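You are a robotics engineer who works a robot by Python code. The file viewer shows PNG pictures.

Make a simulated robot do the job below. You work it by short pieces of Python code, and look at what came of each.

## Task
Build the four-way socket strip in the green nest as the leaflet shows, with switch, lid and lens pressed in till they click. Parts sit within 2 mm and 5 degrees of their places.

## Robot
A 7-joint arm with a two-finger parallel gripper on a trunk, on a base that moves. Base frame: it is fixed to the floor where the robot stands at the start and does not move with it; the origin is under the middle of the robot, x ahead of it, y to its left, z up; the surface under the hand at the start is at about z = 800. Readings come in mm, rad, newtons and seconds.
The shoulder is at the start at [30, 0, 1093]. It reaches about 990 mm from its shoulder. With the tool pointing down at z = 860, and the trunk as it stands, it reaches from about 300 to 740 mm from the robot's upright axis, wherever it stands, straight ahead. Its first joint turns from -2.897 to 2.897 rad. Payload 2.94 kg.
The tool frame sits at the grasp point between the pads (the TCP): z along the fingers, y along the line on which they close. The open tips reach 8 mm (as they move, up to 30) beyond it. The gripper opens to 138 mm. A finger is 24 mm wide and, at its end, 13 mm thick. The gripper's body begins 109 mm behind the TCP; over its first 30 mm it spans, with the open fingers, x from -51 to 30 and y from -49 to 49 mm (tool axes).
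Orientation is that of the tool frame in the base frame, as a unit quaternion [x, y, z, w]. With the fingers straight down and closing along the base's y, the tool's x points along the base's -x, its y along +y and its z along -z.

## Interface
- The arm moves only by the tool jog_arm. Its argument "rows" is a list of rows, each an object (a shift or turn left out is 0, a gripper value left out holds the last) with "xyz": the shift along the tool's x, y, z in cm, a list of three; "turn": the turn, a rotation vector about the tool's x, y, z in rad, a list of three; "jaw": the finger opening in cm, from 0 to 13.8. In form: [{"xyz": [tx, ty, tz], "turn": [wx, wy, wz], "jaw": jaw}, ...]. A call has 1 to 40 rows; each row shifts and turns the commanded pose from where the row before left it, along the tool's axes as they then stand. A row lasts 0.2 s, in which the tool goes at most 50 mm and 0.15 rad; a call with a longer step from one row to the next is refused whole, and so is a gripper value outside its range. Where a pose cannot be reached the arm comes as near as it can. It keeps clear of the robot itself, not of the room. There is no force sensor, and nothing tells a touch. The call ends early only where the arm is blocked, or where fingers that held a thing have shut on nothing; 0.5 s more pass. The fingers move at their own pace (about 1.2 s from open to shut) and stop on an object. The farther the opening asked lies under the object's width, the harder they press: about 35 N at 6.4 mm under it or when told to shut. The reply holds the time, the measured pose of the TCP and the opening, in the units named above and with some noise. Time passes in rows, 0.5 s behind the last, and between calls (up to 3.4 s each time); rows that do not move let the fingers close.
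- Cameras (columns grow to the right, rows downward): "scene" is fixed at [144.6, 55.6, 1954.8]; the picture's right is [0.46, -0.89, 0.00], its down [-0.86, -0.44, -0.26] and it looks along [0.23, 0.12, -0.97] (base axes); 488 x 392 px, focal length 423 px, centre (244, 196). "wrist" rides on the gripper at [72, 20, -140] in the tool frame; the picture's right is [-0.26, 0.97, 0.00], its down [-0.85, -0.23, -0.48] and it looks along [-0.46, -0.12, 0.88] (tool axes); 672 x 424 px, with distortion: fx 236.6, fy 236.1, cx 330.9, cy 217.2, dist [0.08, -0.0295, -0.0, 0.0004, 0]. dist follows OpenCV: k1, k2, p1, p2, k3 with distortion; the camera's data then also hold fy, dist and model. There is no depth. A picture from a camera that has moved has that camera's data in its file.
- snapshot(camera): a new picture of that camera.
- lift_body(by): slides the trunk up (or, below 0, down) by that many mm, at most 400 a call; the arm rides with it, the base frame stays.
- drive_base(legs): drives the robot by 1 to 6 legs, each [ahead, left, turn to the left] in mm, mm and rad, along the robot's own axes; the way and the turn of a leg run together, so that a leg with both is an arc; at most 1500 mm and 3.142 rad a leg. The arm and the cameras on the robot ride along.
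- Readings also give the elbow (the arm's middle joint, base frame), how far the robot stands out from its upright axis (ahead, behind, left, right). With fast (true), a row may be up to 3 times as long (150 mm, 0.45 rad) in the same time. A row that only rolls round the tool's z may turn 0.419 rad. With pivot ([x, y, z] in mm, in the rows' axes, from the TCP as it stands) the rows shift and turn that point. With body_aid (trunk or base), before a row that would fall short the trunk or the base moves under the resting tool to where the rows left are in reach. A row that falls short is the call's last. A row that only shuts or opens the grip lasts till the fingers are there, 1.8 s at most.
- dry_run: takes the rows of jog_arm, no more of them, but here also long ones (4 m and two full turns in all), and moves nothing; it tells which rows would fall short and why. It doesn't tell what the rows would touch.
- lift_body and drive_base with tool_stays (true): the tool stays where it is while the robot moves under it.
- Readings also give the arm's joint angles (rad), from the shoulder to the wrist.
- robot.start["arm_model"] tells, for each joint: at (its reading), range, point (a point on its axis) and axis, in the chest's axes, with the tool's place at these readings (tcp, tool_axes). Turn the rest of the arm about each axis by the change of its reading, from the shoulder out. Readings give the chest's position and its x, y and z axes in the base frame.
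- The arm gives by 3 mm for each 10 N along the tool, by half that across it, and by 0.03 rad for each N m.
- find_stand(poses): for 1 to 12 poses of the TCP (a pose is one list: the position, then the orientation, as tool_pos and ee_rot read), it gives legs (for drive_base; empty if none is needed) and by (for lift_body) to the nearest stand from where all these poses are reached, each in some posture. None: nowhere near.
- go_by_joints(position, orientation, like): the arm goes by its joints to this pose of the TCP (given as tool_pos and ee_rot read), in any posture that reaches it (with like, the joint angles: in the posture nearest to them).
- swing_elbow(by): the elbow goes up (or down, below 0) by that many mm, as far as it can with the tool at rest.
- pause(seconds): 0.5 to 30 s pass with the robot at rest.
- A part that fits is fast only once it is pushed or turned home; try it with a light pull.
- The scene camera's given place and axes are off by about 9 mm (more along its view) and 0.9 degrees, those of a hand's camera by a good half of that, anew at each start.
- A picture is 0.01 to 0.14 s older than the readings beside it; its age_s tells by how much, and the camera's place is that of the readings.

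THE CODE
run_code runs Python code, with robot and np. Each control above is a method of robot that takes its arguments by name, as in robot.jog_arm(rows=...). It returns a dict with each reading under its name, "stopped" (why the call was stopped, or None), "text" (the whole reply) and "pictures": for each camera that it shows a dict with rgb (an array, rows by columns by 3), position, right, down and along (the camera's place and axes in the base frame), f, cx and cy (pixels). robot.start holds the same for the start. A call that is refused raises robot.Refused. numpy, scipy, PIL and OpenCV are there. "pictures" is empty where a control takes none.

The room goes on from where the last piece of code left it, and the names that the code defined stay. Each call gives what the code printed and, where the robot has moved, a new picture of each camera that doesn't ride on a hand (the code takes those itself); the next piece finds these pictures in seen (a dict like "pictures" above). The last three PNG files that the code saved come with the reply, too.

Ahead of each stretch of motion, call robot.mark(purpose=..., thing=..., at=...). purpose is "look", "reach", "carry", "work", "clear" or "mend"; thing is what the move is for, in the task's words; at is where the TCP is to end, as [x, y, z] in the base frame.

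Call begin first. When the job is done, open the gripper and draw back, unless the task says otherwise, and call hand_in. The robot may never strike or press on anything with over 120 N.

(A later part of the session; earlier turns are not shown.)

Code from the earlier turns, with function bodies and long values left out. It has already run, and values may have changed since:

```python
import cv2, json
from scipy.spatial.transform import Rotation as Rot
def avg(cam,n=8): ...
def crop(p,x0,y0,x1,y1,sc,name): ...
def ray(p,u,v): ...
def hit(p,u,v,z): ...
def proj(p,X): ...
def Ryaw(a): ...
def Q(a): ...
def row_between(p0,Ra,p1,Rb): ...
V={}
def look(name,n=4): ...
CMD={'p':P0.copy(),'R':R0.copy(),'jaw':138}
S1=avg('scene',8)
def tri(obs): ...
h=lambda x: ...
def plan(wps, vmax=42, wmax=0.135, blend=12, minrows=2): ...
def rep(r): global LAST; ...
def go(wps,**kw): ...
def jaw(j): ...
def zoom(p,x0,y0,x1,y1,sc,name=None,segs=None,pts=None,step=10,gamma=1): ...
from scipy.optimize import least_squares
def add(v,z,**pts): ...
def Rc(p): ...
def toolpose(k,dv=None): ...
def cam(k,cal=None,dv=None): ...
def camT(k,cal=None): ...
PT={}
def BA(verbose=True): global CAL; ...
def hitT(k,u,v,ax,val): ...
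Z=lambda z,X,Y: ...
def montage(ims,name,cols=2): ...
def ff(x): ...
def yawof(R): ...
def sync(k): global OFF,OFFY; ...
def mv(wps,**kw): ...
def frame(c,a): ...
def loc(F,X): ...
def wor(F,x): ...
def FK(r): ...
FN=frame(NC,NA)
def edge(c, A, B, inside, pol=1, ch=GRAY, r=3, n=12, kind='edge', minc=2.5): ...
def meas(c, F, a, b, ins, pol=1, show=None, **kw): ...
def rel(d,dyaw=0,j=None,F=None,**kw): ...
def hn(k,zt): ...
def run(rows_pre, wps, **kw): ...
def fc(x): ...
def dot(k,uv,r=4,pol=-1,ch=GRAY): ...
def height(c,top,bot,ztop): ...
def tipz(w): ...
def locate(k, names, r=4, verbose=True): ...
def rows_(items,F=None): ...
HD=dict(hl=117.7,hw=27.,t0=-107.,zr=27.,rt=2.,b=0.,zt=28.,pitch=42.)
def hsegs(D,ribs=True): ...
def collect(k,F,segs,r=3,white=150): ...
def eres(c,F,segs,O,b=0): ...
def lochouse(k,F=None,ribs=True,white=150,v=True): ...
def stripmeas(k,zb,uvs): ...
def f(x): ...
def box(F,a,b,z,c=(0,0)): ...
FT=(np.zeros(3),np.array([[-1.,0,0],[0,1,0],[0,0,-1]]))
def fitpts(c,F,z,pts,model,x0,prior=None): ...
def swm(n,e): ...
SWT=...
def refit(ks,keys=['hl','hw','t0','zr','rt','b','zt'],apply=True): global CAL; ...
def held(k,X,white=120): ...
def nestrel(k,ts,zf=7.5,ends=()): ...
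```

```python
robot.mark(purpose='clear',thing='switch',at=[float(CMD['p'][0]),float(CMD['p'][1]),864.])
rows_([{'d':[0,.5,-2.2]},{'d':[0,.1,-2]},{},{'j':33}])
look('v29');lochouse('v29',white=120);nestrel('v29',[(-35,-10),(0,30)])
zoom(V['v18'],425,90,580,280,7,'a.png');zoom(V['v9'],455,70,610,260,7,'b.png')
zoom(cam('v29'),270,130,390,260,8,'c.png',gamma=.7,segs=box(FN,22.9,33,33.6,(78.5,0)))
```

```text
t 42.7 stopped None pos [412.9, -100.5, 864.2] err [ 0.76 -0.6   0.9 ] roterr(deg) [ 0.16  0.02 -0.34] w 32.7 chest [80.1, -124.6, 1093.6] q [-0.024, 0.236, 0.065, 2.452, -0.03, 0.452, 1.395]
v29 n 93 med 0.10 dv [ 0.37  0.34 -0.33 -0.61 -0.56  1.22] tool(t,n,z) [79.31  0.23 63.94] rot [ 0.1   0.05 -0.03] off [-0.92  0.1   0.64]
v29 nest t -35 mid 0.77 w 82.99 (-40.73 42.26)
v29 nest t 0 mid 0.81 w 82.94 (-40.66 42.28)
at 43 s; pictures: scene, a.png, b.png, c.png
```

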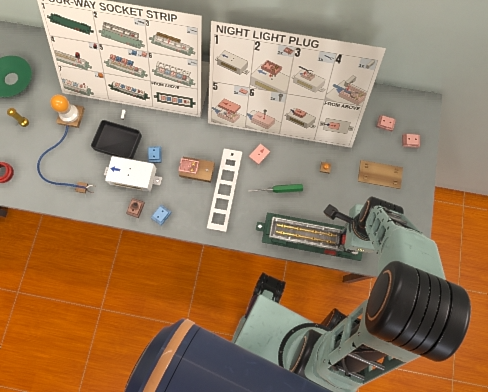

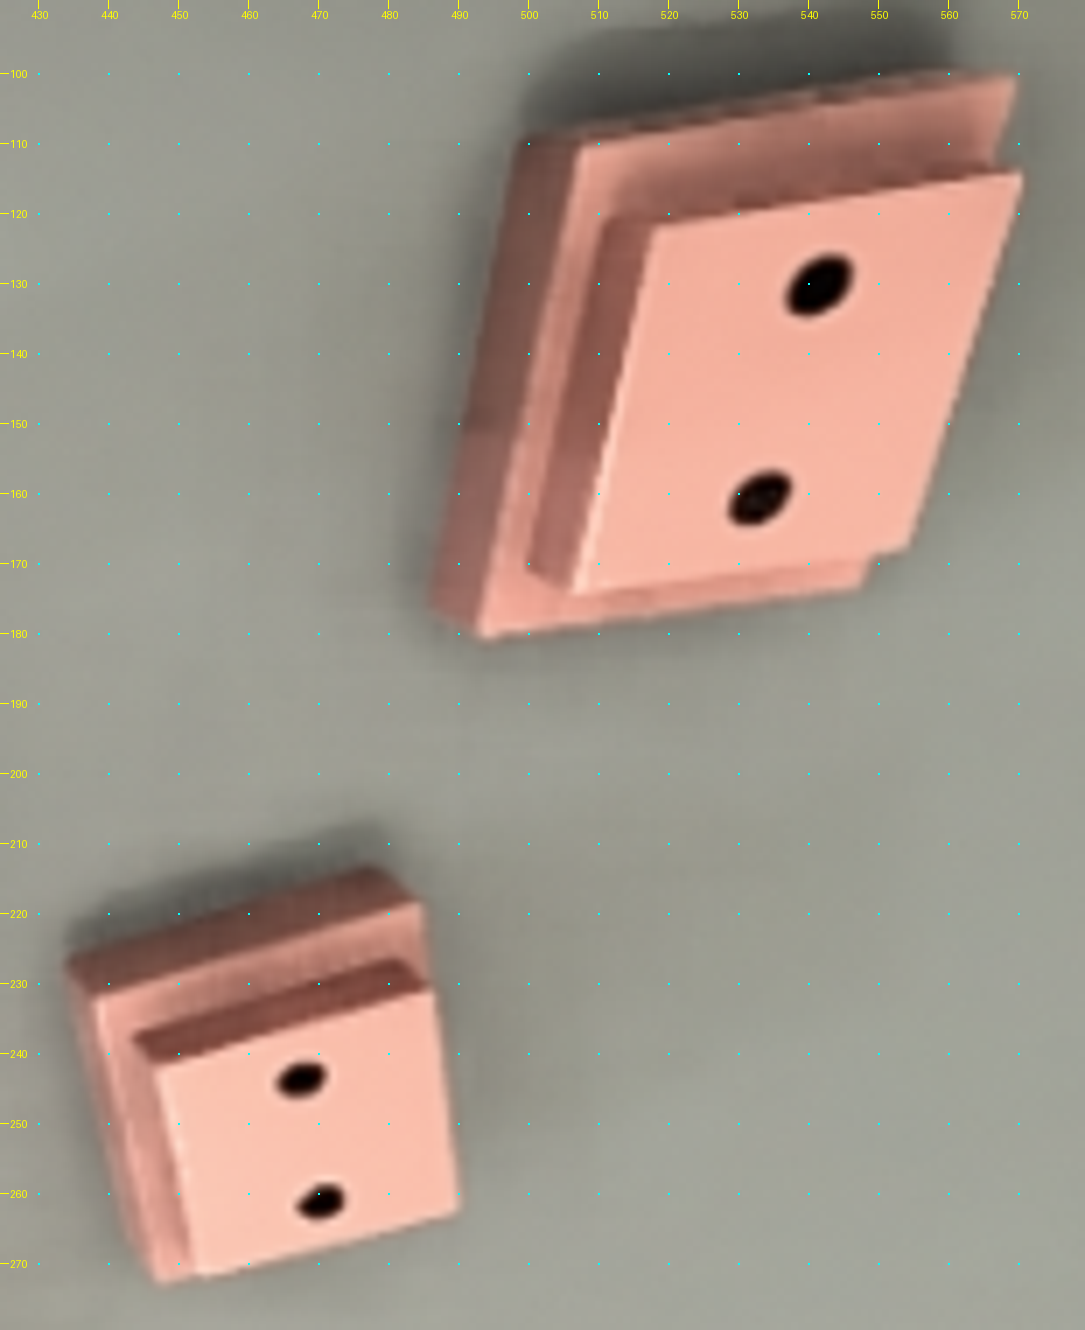

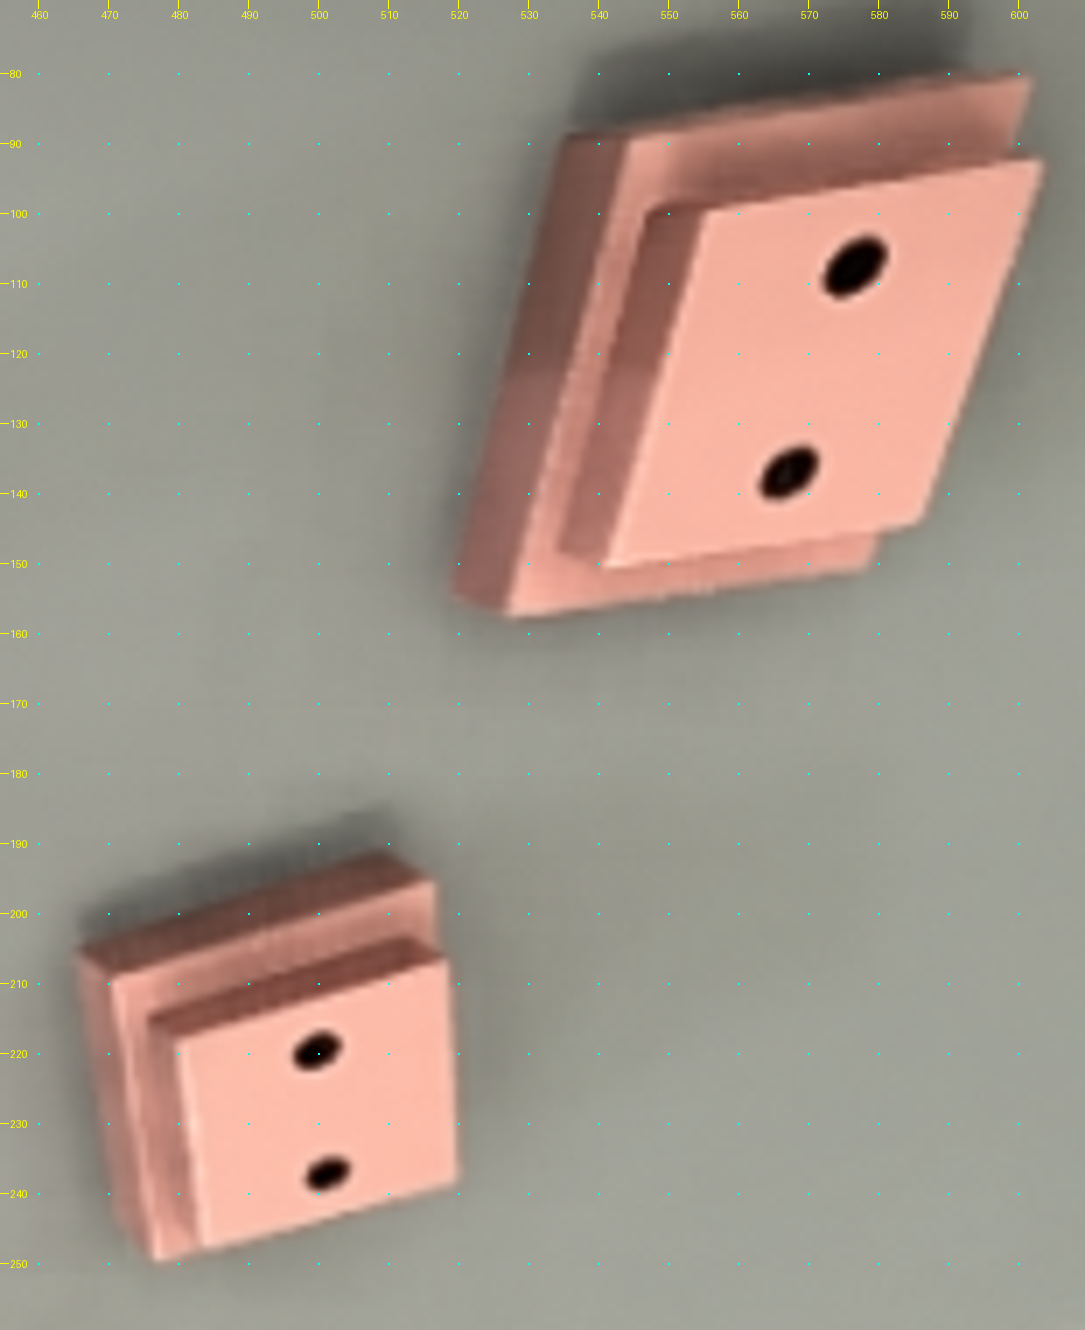

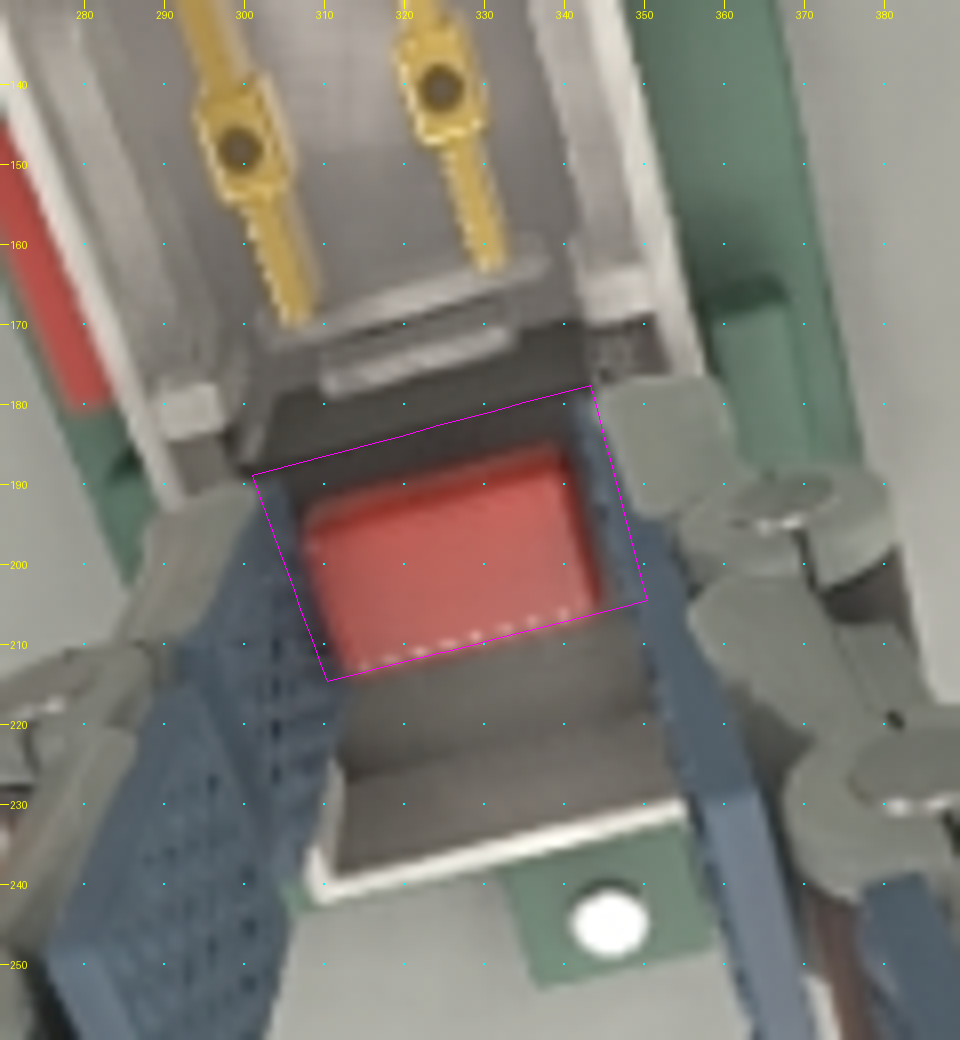

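```python
IN=[('v18',(425,90,7),0,dict(bNL=(516,135),bNR=(428,610),fNL=(581,147),fNR=(478,641),fFL=(1019,76),fFR=(862,590),gNL=(605,217),gNR=(524,570),tNL=(653,227),tNR=(571,596),tFL=(1025,171),tFR=(909,549),hL=(819,285),hR=(759,498))),
('v18',(425,90,7),1,dict(bNL=(63,958),bFL=(376,862),fNL=(91,999),fFL=(422,901),fNR=(156,1286),gNL=(131,1035),gFL=(398,957),tNL=(156,1068),tFL=(433,989),tFR=(462,1213),tNR=(199,1280),hL=(301,1080),hR=(321,1201))),
('v9',(455,70,7),0,dict(bNL=(565,133),bNR=(451,597),fNL=(629,138),fNR=(505,619),fFL=(1035,73),fFR=(867,571),gNL=(647,205),gNR=(555,551),tNL=(706,211),tNR=(604,570),tFL=(1045,157),tFR=(921,523),hL=(855,267),hR=(789,472))),
('v9',(455,70,7),1,dict(bNL=(75,946),bFL=(386,849),fNL=(110,979),fFL=(436,879),fNR=(153,1264),gNL=(146,1015),gFL=(408,935),tNL=(176,1041),tFL=(448,958),tFR=(461,1183),tNR=(200,1250),hL=(317,1051),hR=(327,1173)))]
def f(x):
    r=[]
    for k,z,i,pts in IN:
        c=cam(k);F=frame([x[3*i],x[3*i+1],0],x[3*i+2])
        for n,XY in pts.items():
            if n[0]=='h':q=[9.5*(1 if n[1]=='R' else -1),0,815.23]
            else:
                a,b=(x[6],x[7]) if n[0] in'bf' else (x[8],x[9]);q=[a/2*(1 if n[2]=='R' else -1),b/2*(1 if n[1]=='F' else -1),{'b':x[10],'f':x[11],'g':x[11],'t':x[12]}[n[0]]]
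            r+=list(proj(c,wor(F,q))[0]-Z(z,*XY))
    return r
s=least_squares(f,[786,-69,9,769,-154,23,45,35,33,28,799,808,815]);print(s.x,np.std(s.fun));INX=s.x
for k in['v8','v17','v21','v24']:
    c=cam(k);t0=-58 if k!='v24' else -15
    print(k,'inner rim',meas(c,FN,[t0,-24.5,HD['zt']],[t0+15,-24.5,HD['zt']],[0,-1,0],r=2),meas(c,FN,[t0,24.5,HD['zt']],[t0+15,24.5,HD['zt']],[0,1,0],r=2))
    print('   ledge',[(h_,round(meas(c,FN,[t0,-19.5,h_],[t0+15,-19.5,h_],[0,-1,0],r=2.5,minc=1),2),round(meas(c,FN,[t0,19.5,h_],[t0+15,19.5,h_],[0,1,0],r=2.5,minc=1),2)) for h_ in(21,23,25)])
# blue inserts from the scene and first wrist view
montage([zoom(S1,140,140,170,170,16,step=5),zoom(S1,146,200,176,230,16,step=5),zoom(V['v0'],572,34,632,94,8),zoom(S1,120,192,150,222,16,step=5)],'a.png')
```

```text
[ 785.9   -69.5     9.27  769.23 -154.14   22.68   46.51   35.54   33.3
   29.34  798.98  807.92  814.92] 0.2138309858042479
v8 inner rim -24.239999165620805 24.144600786216508
   ledge [(21, np.float64(-20.29), np.float64(19.41)), (23, np.float64(-19.73), np.float64(19.44)), (25, np.float64(-19.18), np.float64(19.5))]
v17 inner rim -24.426635697997217 24.16295536442499
   ledge [(21, np.float64(-20.42), np.float64(19.14)), (23, np.float64(-20.1), np.float64(19.08)), (25, np.float64(-19.72), np.float64(18.98))]
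v21 inner rim -24.38732291066811 24.04185779617194
   ledge [(21, np.float64(-20.45), np.float64(19.13)), (23, np.float64(-19.88), np.float64(19.28)), (25, np.float64(-19.27), np.float64(19.43))]
v24 inner rim -24.296538515758392 24.215523382064266
   ledge [(21, np.float64(-20.13), np.float64(19.57)), (23, np.float64(-19.71), np.float64(19.57)), (25, np.float64(-19.29), np.float64(19.57))]
at 43 s; pictures: a.png
```

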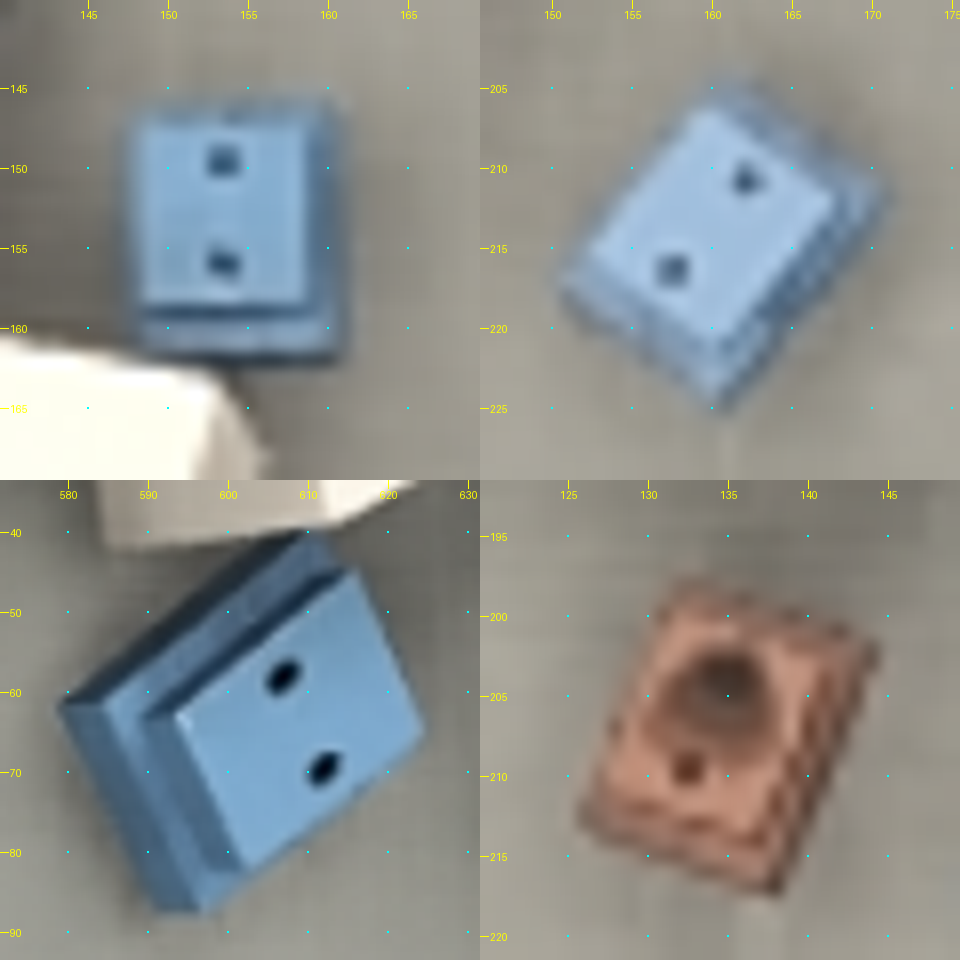

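```python
def insm(n,e=None):
    if n[0]=='h':return [0,9.5*(1 if n[1]=='F' else -1),16.25]
    a,b,h={'b':(35.4,46.4,0),'f':(35.4,46.4,9),'g':(29.2,33.2,9),'t':(29.2,33.2,16)}[n[0]];return [a/2*(1 if n[2]=='R' else -1),b/2*(1 if n[1]=='F' else -1),h]
def blobs(k,roi,th=60,amin=12,amax=120):
    x0,y0,x1,y1=roi;m=(V[k]['rgb'][y0:y1,x0:x1].max(2)<th).astype(np.uint8);n,l,st,ce=cv2.connectedComponentsWithStats(m)
    return [ce[i]+[x0,y0] for i in range(1,n) if amin<=st[i,4]<=amax and st[i,4]>.55*st[i,2]*st[i,3]]
def holes(k,c,F,x):
    R=Rot.from_rotvec([0,0,np.radians(x[3])]).as_matrix();out=[]
    img=cv2.GaussianBlur(V[k]['rgb'].max(2).astype(np.float32),(0,0),2)-cv2.GaussianBlur(V[k]['rgb'].max(2).astype(np.float32),(0,0),4)
    for n in('hN','hF'):
        u,v=np.round(proj(c,wor(F,np.array(x[:3])+R@insm(n)))[0]).astype(int);w=img[v-9:v+10,u-7:u+8];j,i=np.unravel_index(w.argmin(),w.shape)
        out.append(dot(k,(u-7+i,v-9+j),5.5))
    return out
def insfit(k,x0,F=None,zsd=1.,c=None):
    c=c or (camT(k) if F is None else cam(k));F=F or FT;H=holes(k,c,F,x0)
    def f(x):
        R=Rot.from_rotvec([0,0,np.radians(x[3])]).as_matrix()
        return np.r_[(proj(c,wor(F,[x[:3]+R@insm(n) for n in('hN','hF')]))-H).ravel()/.1,(x[2]-x0[2])/zsd]
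    x=least_squares(f,x0).x;print(k,'insert',x);return x
def inssegs(F,x):
    G=(wor(F,x[:3]),F[1]@Rot.from_rotvec([0,0,np.radians(x[3])]).as_matrix());return box(G,35.4,46.4,0)[3:]+box(G,35.4,46.4,9)+box(G,29.2,33.2,16)
P2=np.array([INX[3],INX[4],839.3]);Y2=INX[5]+90
robot.mark(purpose='reach',thing='first pink socket insert',at=[float(v) for v in P2])
p=CMD['p'].copy();T=P2+[0.5,1.2,.8]
go([([p[0],p[1],893],None,33),([T[0],T[1],880],Y2,56),(T,Y2,56)],vmax=42,blend=8)
look('v30');sync('v30');x=insfit('v30',[0,0,799-toolpose('v30')[0][2],0])
zoom(camT('v30'),265,145,395,255,8,'a.png',segs=inssegs(FT,x))
```

```text
t 46.6 stopped None pos [769.8, -153.0, 837.6] err [ 0.07 -0.06 -2.5 ] roterr(deg) [ 0.05 -0.22 -0.08] w 55.9 chest [80.3, -124.5, 1093.8] q [0.202, 1.089, 0.354, 0.976, -0.349, 1.127, -0.272]
v30 tool [ 769.52 -153.26  838.85] yaw 112.68 off [-0.21 -0.32 -1.25] rot off [-0.09 -0.12 -0.  ]
v30 insert [  0.06   0.07 -39.93   0.09]
at 47 s; pictures: scene, a.png
```

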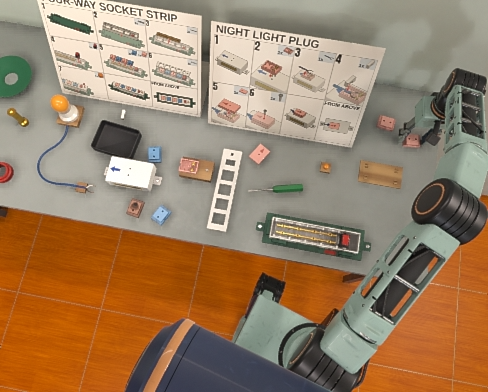

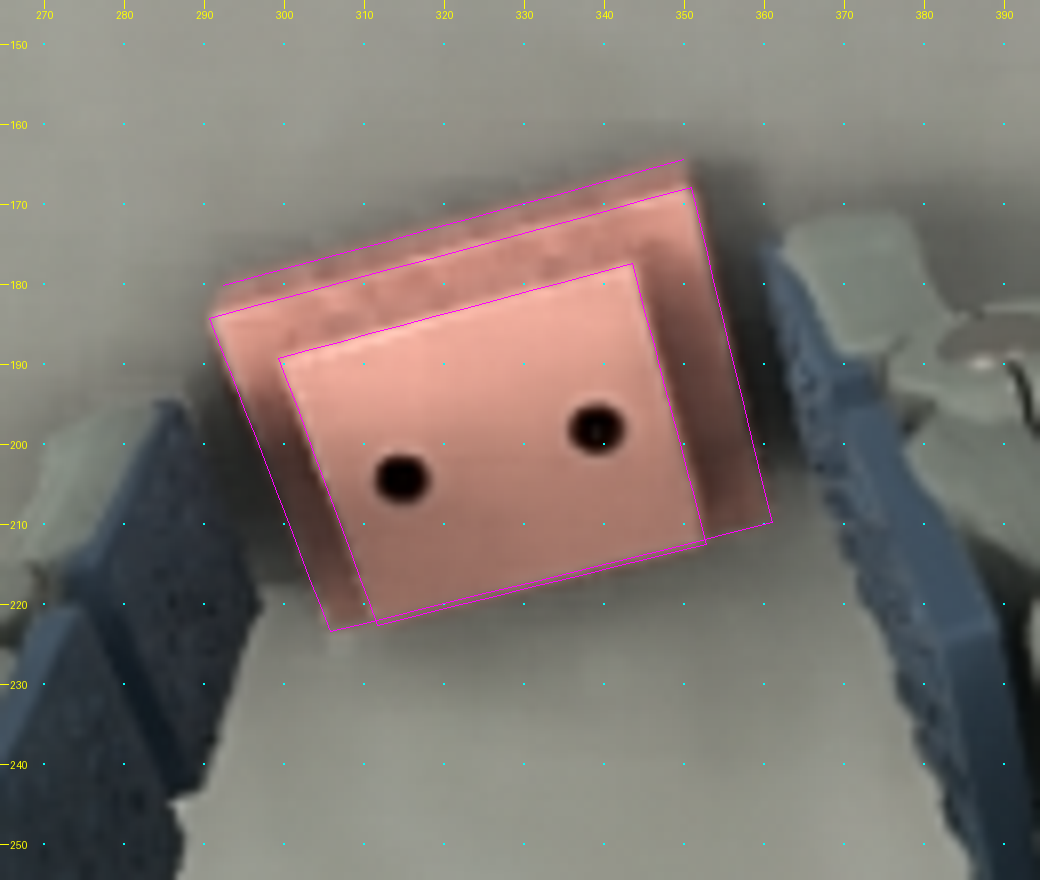

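```python
r=rows_([{'d':[0,0,1.4]},{'j':24}]);assert 31.5<r['gripper_width']<35.5
look('v31');XI=insfit('v31',[0,0,-41.2,0])
def carry_ins(tc,name,k,zl=872,off=(0,0)):
    global XI
    T=wor(FN,[tc-XI[0]-off[0],-XI[1]-off[1],73.5])
    robot.mark(purpose='carry',thing=name,at=[float(T[0]),float(T[1]),865.])
    p=CMD['p'].copy()
    go([([p[0],p[1],zl],None,None),([T[0],T[1],898],16.85,None),(T,16.85,None)],vmax=40,blend=8)
    return chk_ins(k)
def chk_ins(k,show=True):
    global XI
    look(k);O=lochouse(k,white=120);XI=insfit(k,XI,zsd=.5);pt,Rt=toolpose(k);q=loc(FN,pt+Rt@wor(FT,XI[:3]));print('insert bottom at',q)
    if show:zoom(camT(k),240,90,420,280,6,'a.png',segs=inssegs(FT,XI),pts=O[:,2:4],step=20)
    return q
q=carry_ins(-2.1,'first pink socket insert','v32')
```

```text
t 47.4 stopped None pos [769.4, -154.1, 841.6] err [-0.33 -1.16  0.1 ] roterr(deg) [ 0.05 -0.22 -0.08] w 33.9 chest [80.3, -124.6, 1093.8] q [0.202, 1.086, 0.356, 0.977, -0.349, 1.129, -0.272]
v31 insert [ -0.19   0.01 -41.11  -0.08]
t 51.2 stopped None pos [389.2, -21.1, 872.8] err [ 0.78  0.17 -0.7 ] roterr(deg) [-0.02  0.16 -0.43] w 33.9 chest [80.3, -124.5, 1093.0] q [-0.241, 0.201, 0.127, 2.459, -0.054, 0.487, 1.693]
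v32 n 133 med 0.08 dv [-0.21 -0.59  0.1   2.24  0.36  1.13] tool(t,n,z) [-2.89  0.54 72.6 ] rot [-0.16  0.1   0.03] off [-0.98  0.56 -0.9 ]
v32 insert [ -0.23   0.04 -41.13  -0.1 ]
insert bottom at [-3.19  0.46 31.47]
at 51 s; pictures: scene, a.png
```

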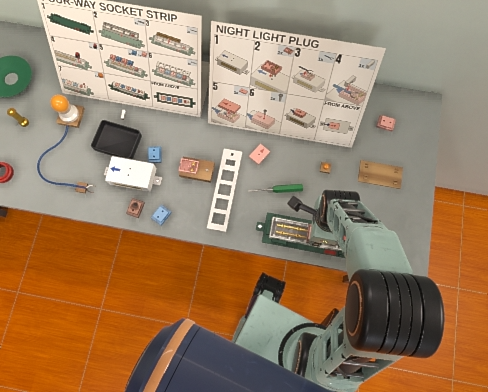

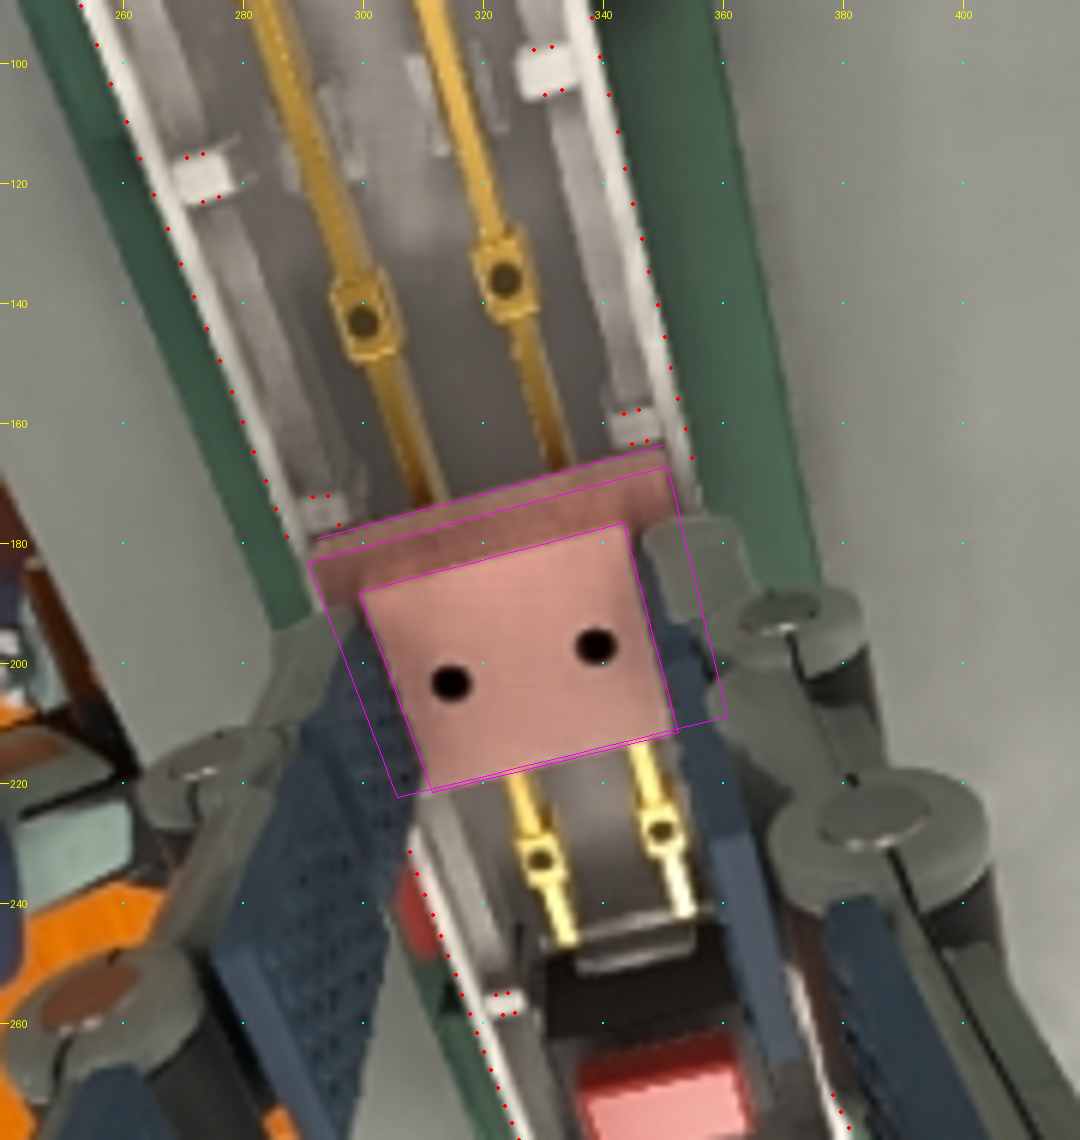

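```python
def lower_ins(tc,q,k,g=.85):
    dz=23.3-q[2]
    rows_([{'d':[(tc-q[0])*g,-q[1]*g,-.5]},{'d':[0,0,-1.5]},{'d':[0,0,(dz+2)*.55]},{'d':[0,0,(dz+2)*.45]}])
    return chk_ins(k)
q=lower_ins(-2.1,q,'v33')
```

```text
t 52.1 stopped None pos [388.0, -21.9, 867.4] err [-0.31  0.37  2.07] roterr(deg) [-0.02  0.16 -0.18] w 33.9 chest [79.9, -124.6, 1093.1] q [-0.246, 0.218, 0.122, 2.464, -0.065, 0.463, 1.702]
v33 n 130 med 0.07 dv [-0.63  0.04  0.05  4.59  0.21 -2.57] tool(t,n,z) [-1.99  0.05 66.74] rot [0.   0.05 0.06] off [-1.01  0.46  1.41]
v33 insert [ -0.21   0.03 -41.15  -0.16]
insert bottom at [-2.24  0.08 25.59]
at 52 s; pictures: scene, a.png
```

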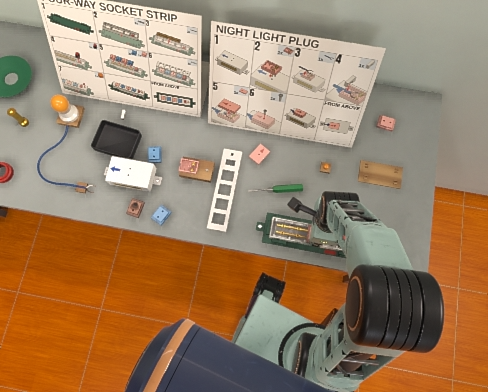

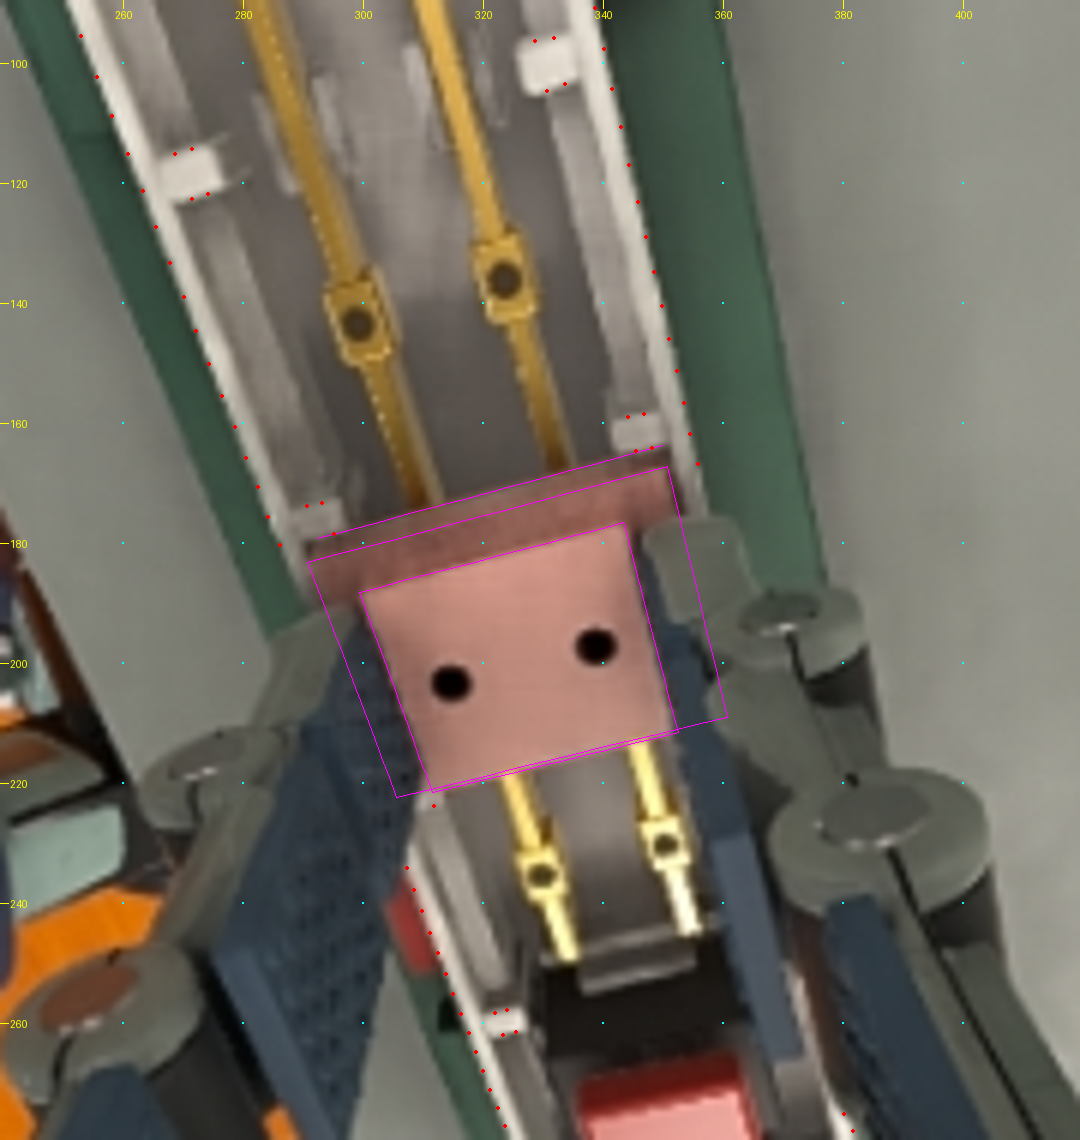

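```python
def release(name,j,up=1.8):
    robot.mark(purpose='clear',thing=name,at=[float(v) for v in CMD['p']+[0,0,up]])
    return rows_([{'d':[0,0,up]},{'j':j}])
release('first pink socket insert',42)
look('v34');lochouse('v34',white=120);insfit('v34',[-2.1,0,25.3,0],FN,.3)
P1=np.array([INX[0],INX[1],840.2]);Y1=INX[2]+90
robot.mark(purpose='reach',thing='second pink socket insert',at=[float(v) for v in P1])
p=CMD['p'].copy();T=P1+[0.5,1.0,1.3]
go([([p[0],p[1],896],None,42),([T[0],T[1],880],Y1,56),(T,Y1,56)],vmax=42,blend=8)
look('v35');sync('v35');x=insfit('v35',[0,0,799-toolpose('v35')[0][2],0])
zoom(camT('v35'),265,145,395,255,8,'a.png',segs=inssegs(FT,x))
```

```text
t 52.8 stopped None pos [388.9, -23.4, 866.7] err [ 0.59 -1.13 -0.43] roterr(deg) [-0.02  0.16 -0.18] w 41.7 chest [80.3, -124.6, 1092.9] q [-0.241, 0.216, 0.122, 2.464, -0.061, 0.464, 1.693]
v34 n 140 med 0.07 dv [ 0.87 -0.96 -0.81  0.55  0.19  0.2 ] tool(t,n,z) [-0.79  0.37 66.47] rot [-0.15  0.    0.04] off [ 0.19  0.78 -0.65]
v34 insert [-2.13  0.22 25.28  0.36]
t 56.3 stopped None pos [785.3, -68.9, 840.6] err [-1.1 -0.4 -0.9] roterr(deg) [-0.12  0.1  -0.09] w 56.3 chest [81.9, -124.9, 1092.6] q [0.045, 1.157, 0.332, 0.822, -0.326, 1.204, 0.052]
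v35 tool [786.   -70.05 839.42] yaw 99.39 off [-0.39 -1.55 -2.08] rot off [-0.14  0.08  0.12]
v35 insert [  0.97   1.08 -40.56  -0.29]
at 56 s; pictures: scene, a.png
```

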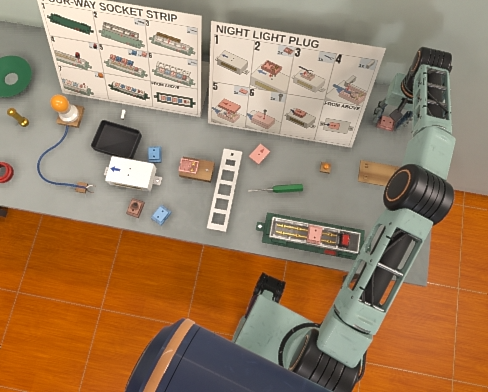

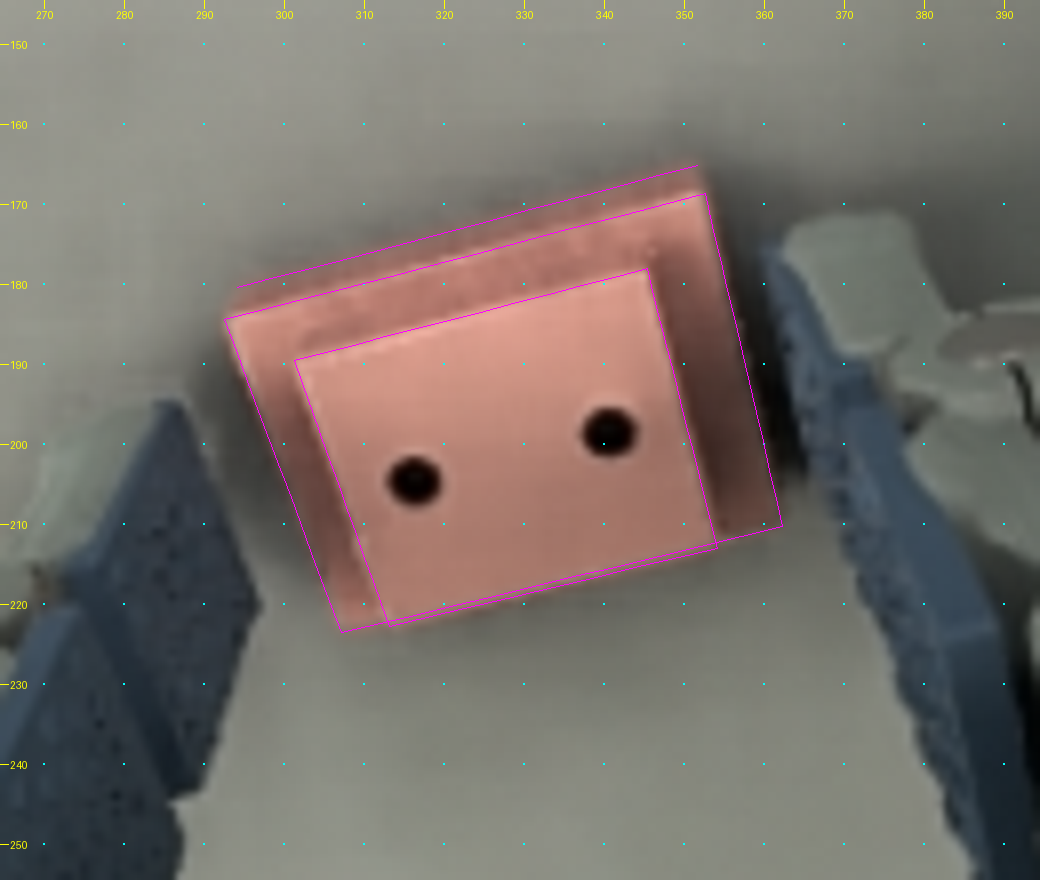

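```python
FTW=lambda:frame([0,0,0],yawof(CMD['R']))
r=rows_([{'d':[.7,.7,.7]},{'j':24}],FTW());assert 31.5<r['gripper_width']<35.5
look('v36');XI=insfit('v36',[0,0,-41.2,0])
T=wor(FN,[-86.1-XI[0]+.4,-XI[1]-.5,73.5])
robot.mark(purpose='carry',thing='second pink socket insert',at=[float(T[0]),float(T[1]),866.])
p=CMD['p'].copy()
go([([p[0],p[1],868],None,None),(wor(FN,[120,230,880]),75,None),([T[0],T[1],900],16.85,None),(T,16.85,None)],vmax=40,blend=9)
q=chk_ins('v37')
```

```text
t 57.1 stopped None pos [787.4, -69.6, 840.0] err [ 0.42 -1.91 -2.2 ] roterr(deg) [-0.12  0.1  -0.09] w 34.1 chest [82.0, -124.9, 1092.6] q [0.042, 1.161, 0.332, 0.813, -0.326, 1.21, 0.054]
v36 insert [ -0.25  -0.1  -40.89  -0.48]
Traceback (most recent call last):
  File "code58", line 8, in <module>
    go([([p[0],p[1],868],None,None),(wor(FN,[120,230,880]),75,None),([T[0],T[1],900],16.85,None),(T,16.85,None)],vmax=40,blend=9)
    ~~^^^^^^^^^^^^^^^^^^^^^^^^^^^^^^^^^^^^^^^^^^^^^^^^^^^^^^^^^^^^^^^^^^^^^^^^^^^^^^^^^^^^^^^^^^^^^^^^^^^^^^^^^^^^^^^^^^^^^^^^^^^
  File "code7", line 55, in go
    assert len(rows)<=40,len(rows)
           ^^^^^^^^^^^^^
AssertionError: 46
at 57 s; pictures: scene
```

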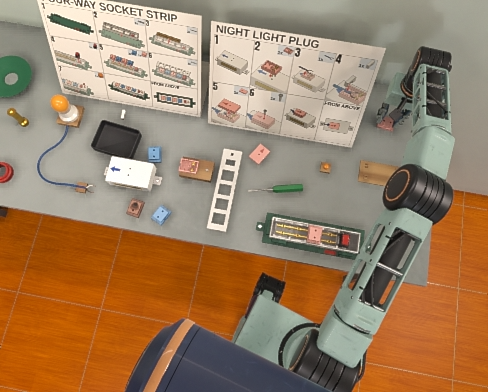

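```python
_go=go
def go(wps,**kw):
    assert all(820<p[2]<1100 for p,a,j in wps)
    return _go(wps,**kw)
go([([p[0],p[1],868],None,None),(wor(FN,[120,230,80]),75,None),([T[0],T[1],900],16.85,None),(T,16.85,None)],vmax=40,blend=9)
q=chk_ins('v37')
```

```text
t 60.5 stopped None pos [364.2, 60.5, 872.6] err [ 0.12  1.85 -0.9 ] roterr(deg) [-0.09  0.07 -0.02] w 34.1 chest [82.0, -124.8, 1093.1] q [-0.475, 0.236, 0.169, 2.407, -0.082, 0.506, 1.99]
v37 n 140 med 0.07 dv [ 1.2   0.37 -0.68  3.79 -0.33 -1.25] tool(t,n,z) [-87.21   0.64  72.9 ] rot [0.01 0.07 0.02] off [-1.76  1.04 -0.6 ]
v37 insert [ -0.38  -0.09 -40.67  -0.35]
insert bottom at [-87.64   0.55  32.24]
at 61 s; pictures: scene, a.png
```

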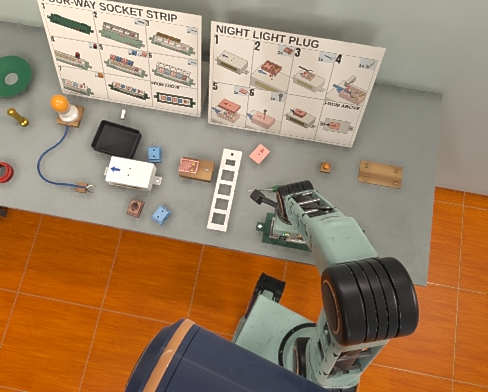

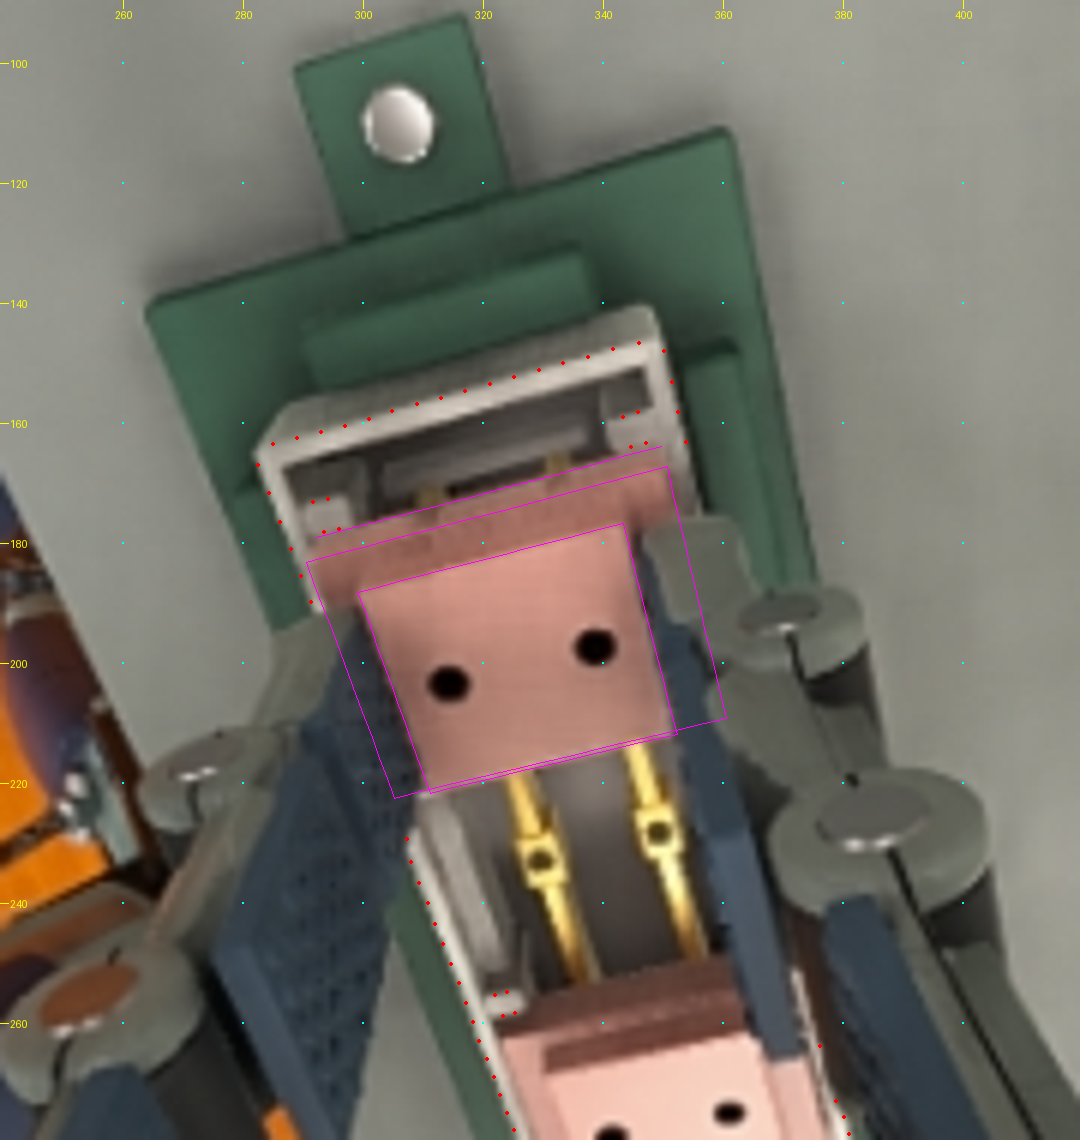

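```python
def lower_ins(tc,q,k,g=.8):
    dz=24.3-q[2]
    rows_([{'d':[(tc-q[0])*g,-q[1]*g,-.5]},{'d':[0,0,-1.5]},{'d':[0,0,(dz+2)*.55]},{'d':[0,0,(dz+2)*.45]}])
    return chk_ins(k)
q=lower_ins(-86.1,q,'v38')
# scene camera correction from known points
def sdot(S,uv,r=2.2,pol=-1):
    V['tmp']=S;q=dot('tmp',uv,r,pol);del V['tmp'];return q
c0=cam('v0')
B1=[hit(c0,*dot('v0',uv,4),815.2) for uv in[(606.8,58),(612,69.5)]];print(B1,np.linalg.norm(B1[0]-B1[1]))
z=(300,100,7)
pairs=[(PT['p1L'],Z(z,587,146)),(PT['p1R'],Z(z,633,158)),(PT['p2L'],Z(z,765,271)),(PT['p2R'],Z(z,812,274)),(PT['bR'],Z(z,474,1025)),(PT['bL'],sdot(S1,(259.5,226),2.8,1)),(PT['leaf'],Z(z,364,335)),(PT['nNR'],Z(z,430,1123)),(PT['nFR'],Z(z,455,912)),(B1[0],sdot(S1,(153.5,156))),(B1[1],sdot(S1,(153.4,149.6)))]
def scam(x,S=S1):
    R=Rot.from_rotvec(x[3:]*1e-3).as_matrix();q=dict(S);q.update(position=S['position']+x[:3],right=R@S['right'],down=R@S['down'],along=R@S['along']);return q
s=least_squares(lambda x:np.r_[(proj(scam(x),[a for a,b in pairs])-[b for a,b in pairs]).ravel()/.3,x/np.array([9,9,12,12,12,12])],np.zeros(6));print(s.x,s.fun*.3);SX=s.x;SC=scam(SX)
B2=[hit(SC,*sdot(S1,uv),815.2) for uv in[(157.5,216.4),(162,210.8)]];B1s=[hit(SC,*b,815.2) for a,b in pairs[-2:]]
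for B in(B1,B1s,B2):print(np.mean(B,0),np.degrees(np.arctan2(*(B[1]-B[0])[[1,0]])))
z=(146,200,16);a,b=hit(SC,*Z(z,105,248),815),hit(SC,*Z(z,228,100),815);print(np.degrees(np.arctan2(*(b-a)[[1,0]])))
zoom(S1,80,110,260,240,8,'b.png');zoom(V['v0'],540,0,672,110,8,'c.png')
```

```text
t 61.6 stopped None pos [362.9, 57.4, 865.9] err [-1.11  0.06  0.34] roterr(deg) [ 0.07  0.09 -0.02] w 34.1 chest [81.9, -124.7, 1093.1] q [-0.473, 0.253, 0.166, 2.417, -0.086, 0.476, 1.986]
v38 n 135 med 0.06 dv [-0.32  0.48 -1.14  0.18 -0.43  0.7 ] tool(t,n,z) [-85.45  -0.53  65.59] rot [-0.01  0.07  0.11] off [-1.23  0.31  0.02]
v38 insert [ -0.42  -0.08 -40.57  -0.38]
insert bottom at [-85.92  -0.61  25.02]
[array([385.63, 473.68, 815.2 ]), array([401.91, 483.42, 815.2 ])] 18.973601981137424
[ -4.42  -0.12 -15.03   1.19   3.97   4.37] [ 0.16 -0.19  0.06  0.   -0.08  0.07 -0.08  0.11  0.03 -0.06  0.11 -0.01
 -0.14 -0.18 -0.02  0.19 -0.11 -0.    0.05  0.04  0.02  0.03 -0.15 -0.
 -0.38  0.03  0.1   0.11]
[393.77 478.55 815.2 ] 30.896976082821073
[393.82 478.66 815.2 ] 30.580055215120225
[250.13 373.89 815.2 ] -9.217480757720686
-9.84153189346027
at 62 s; pictures: scene, a.png, b.png, c.png
```

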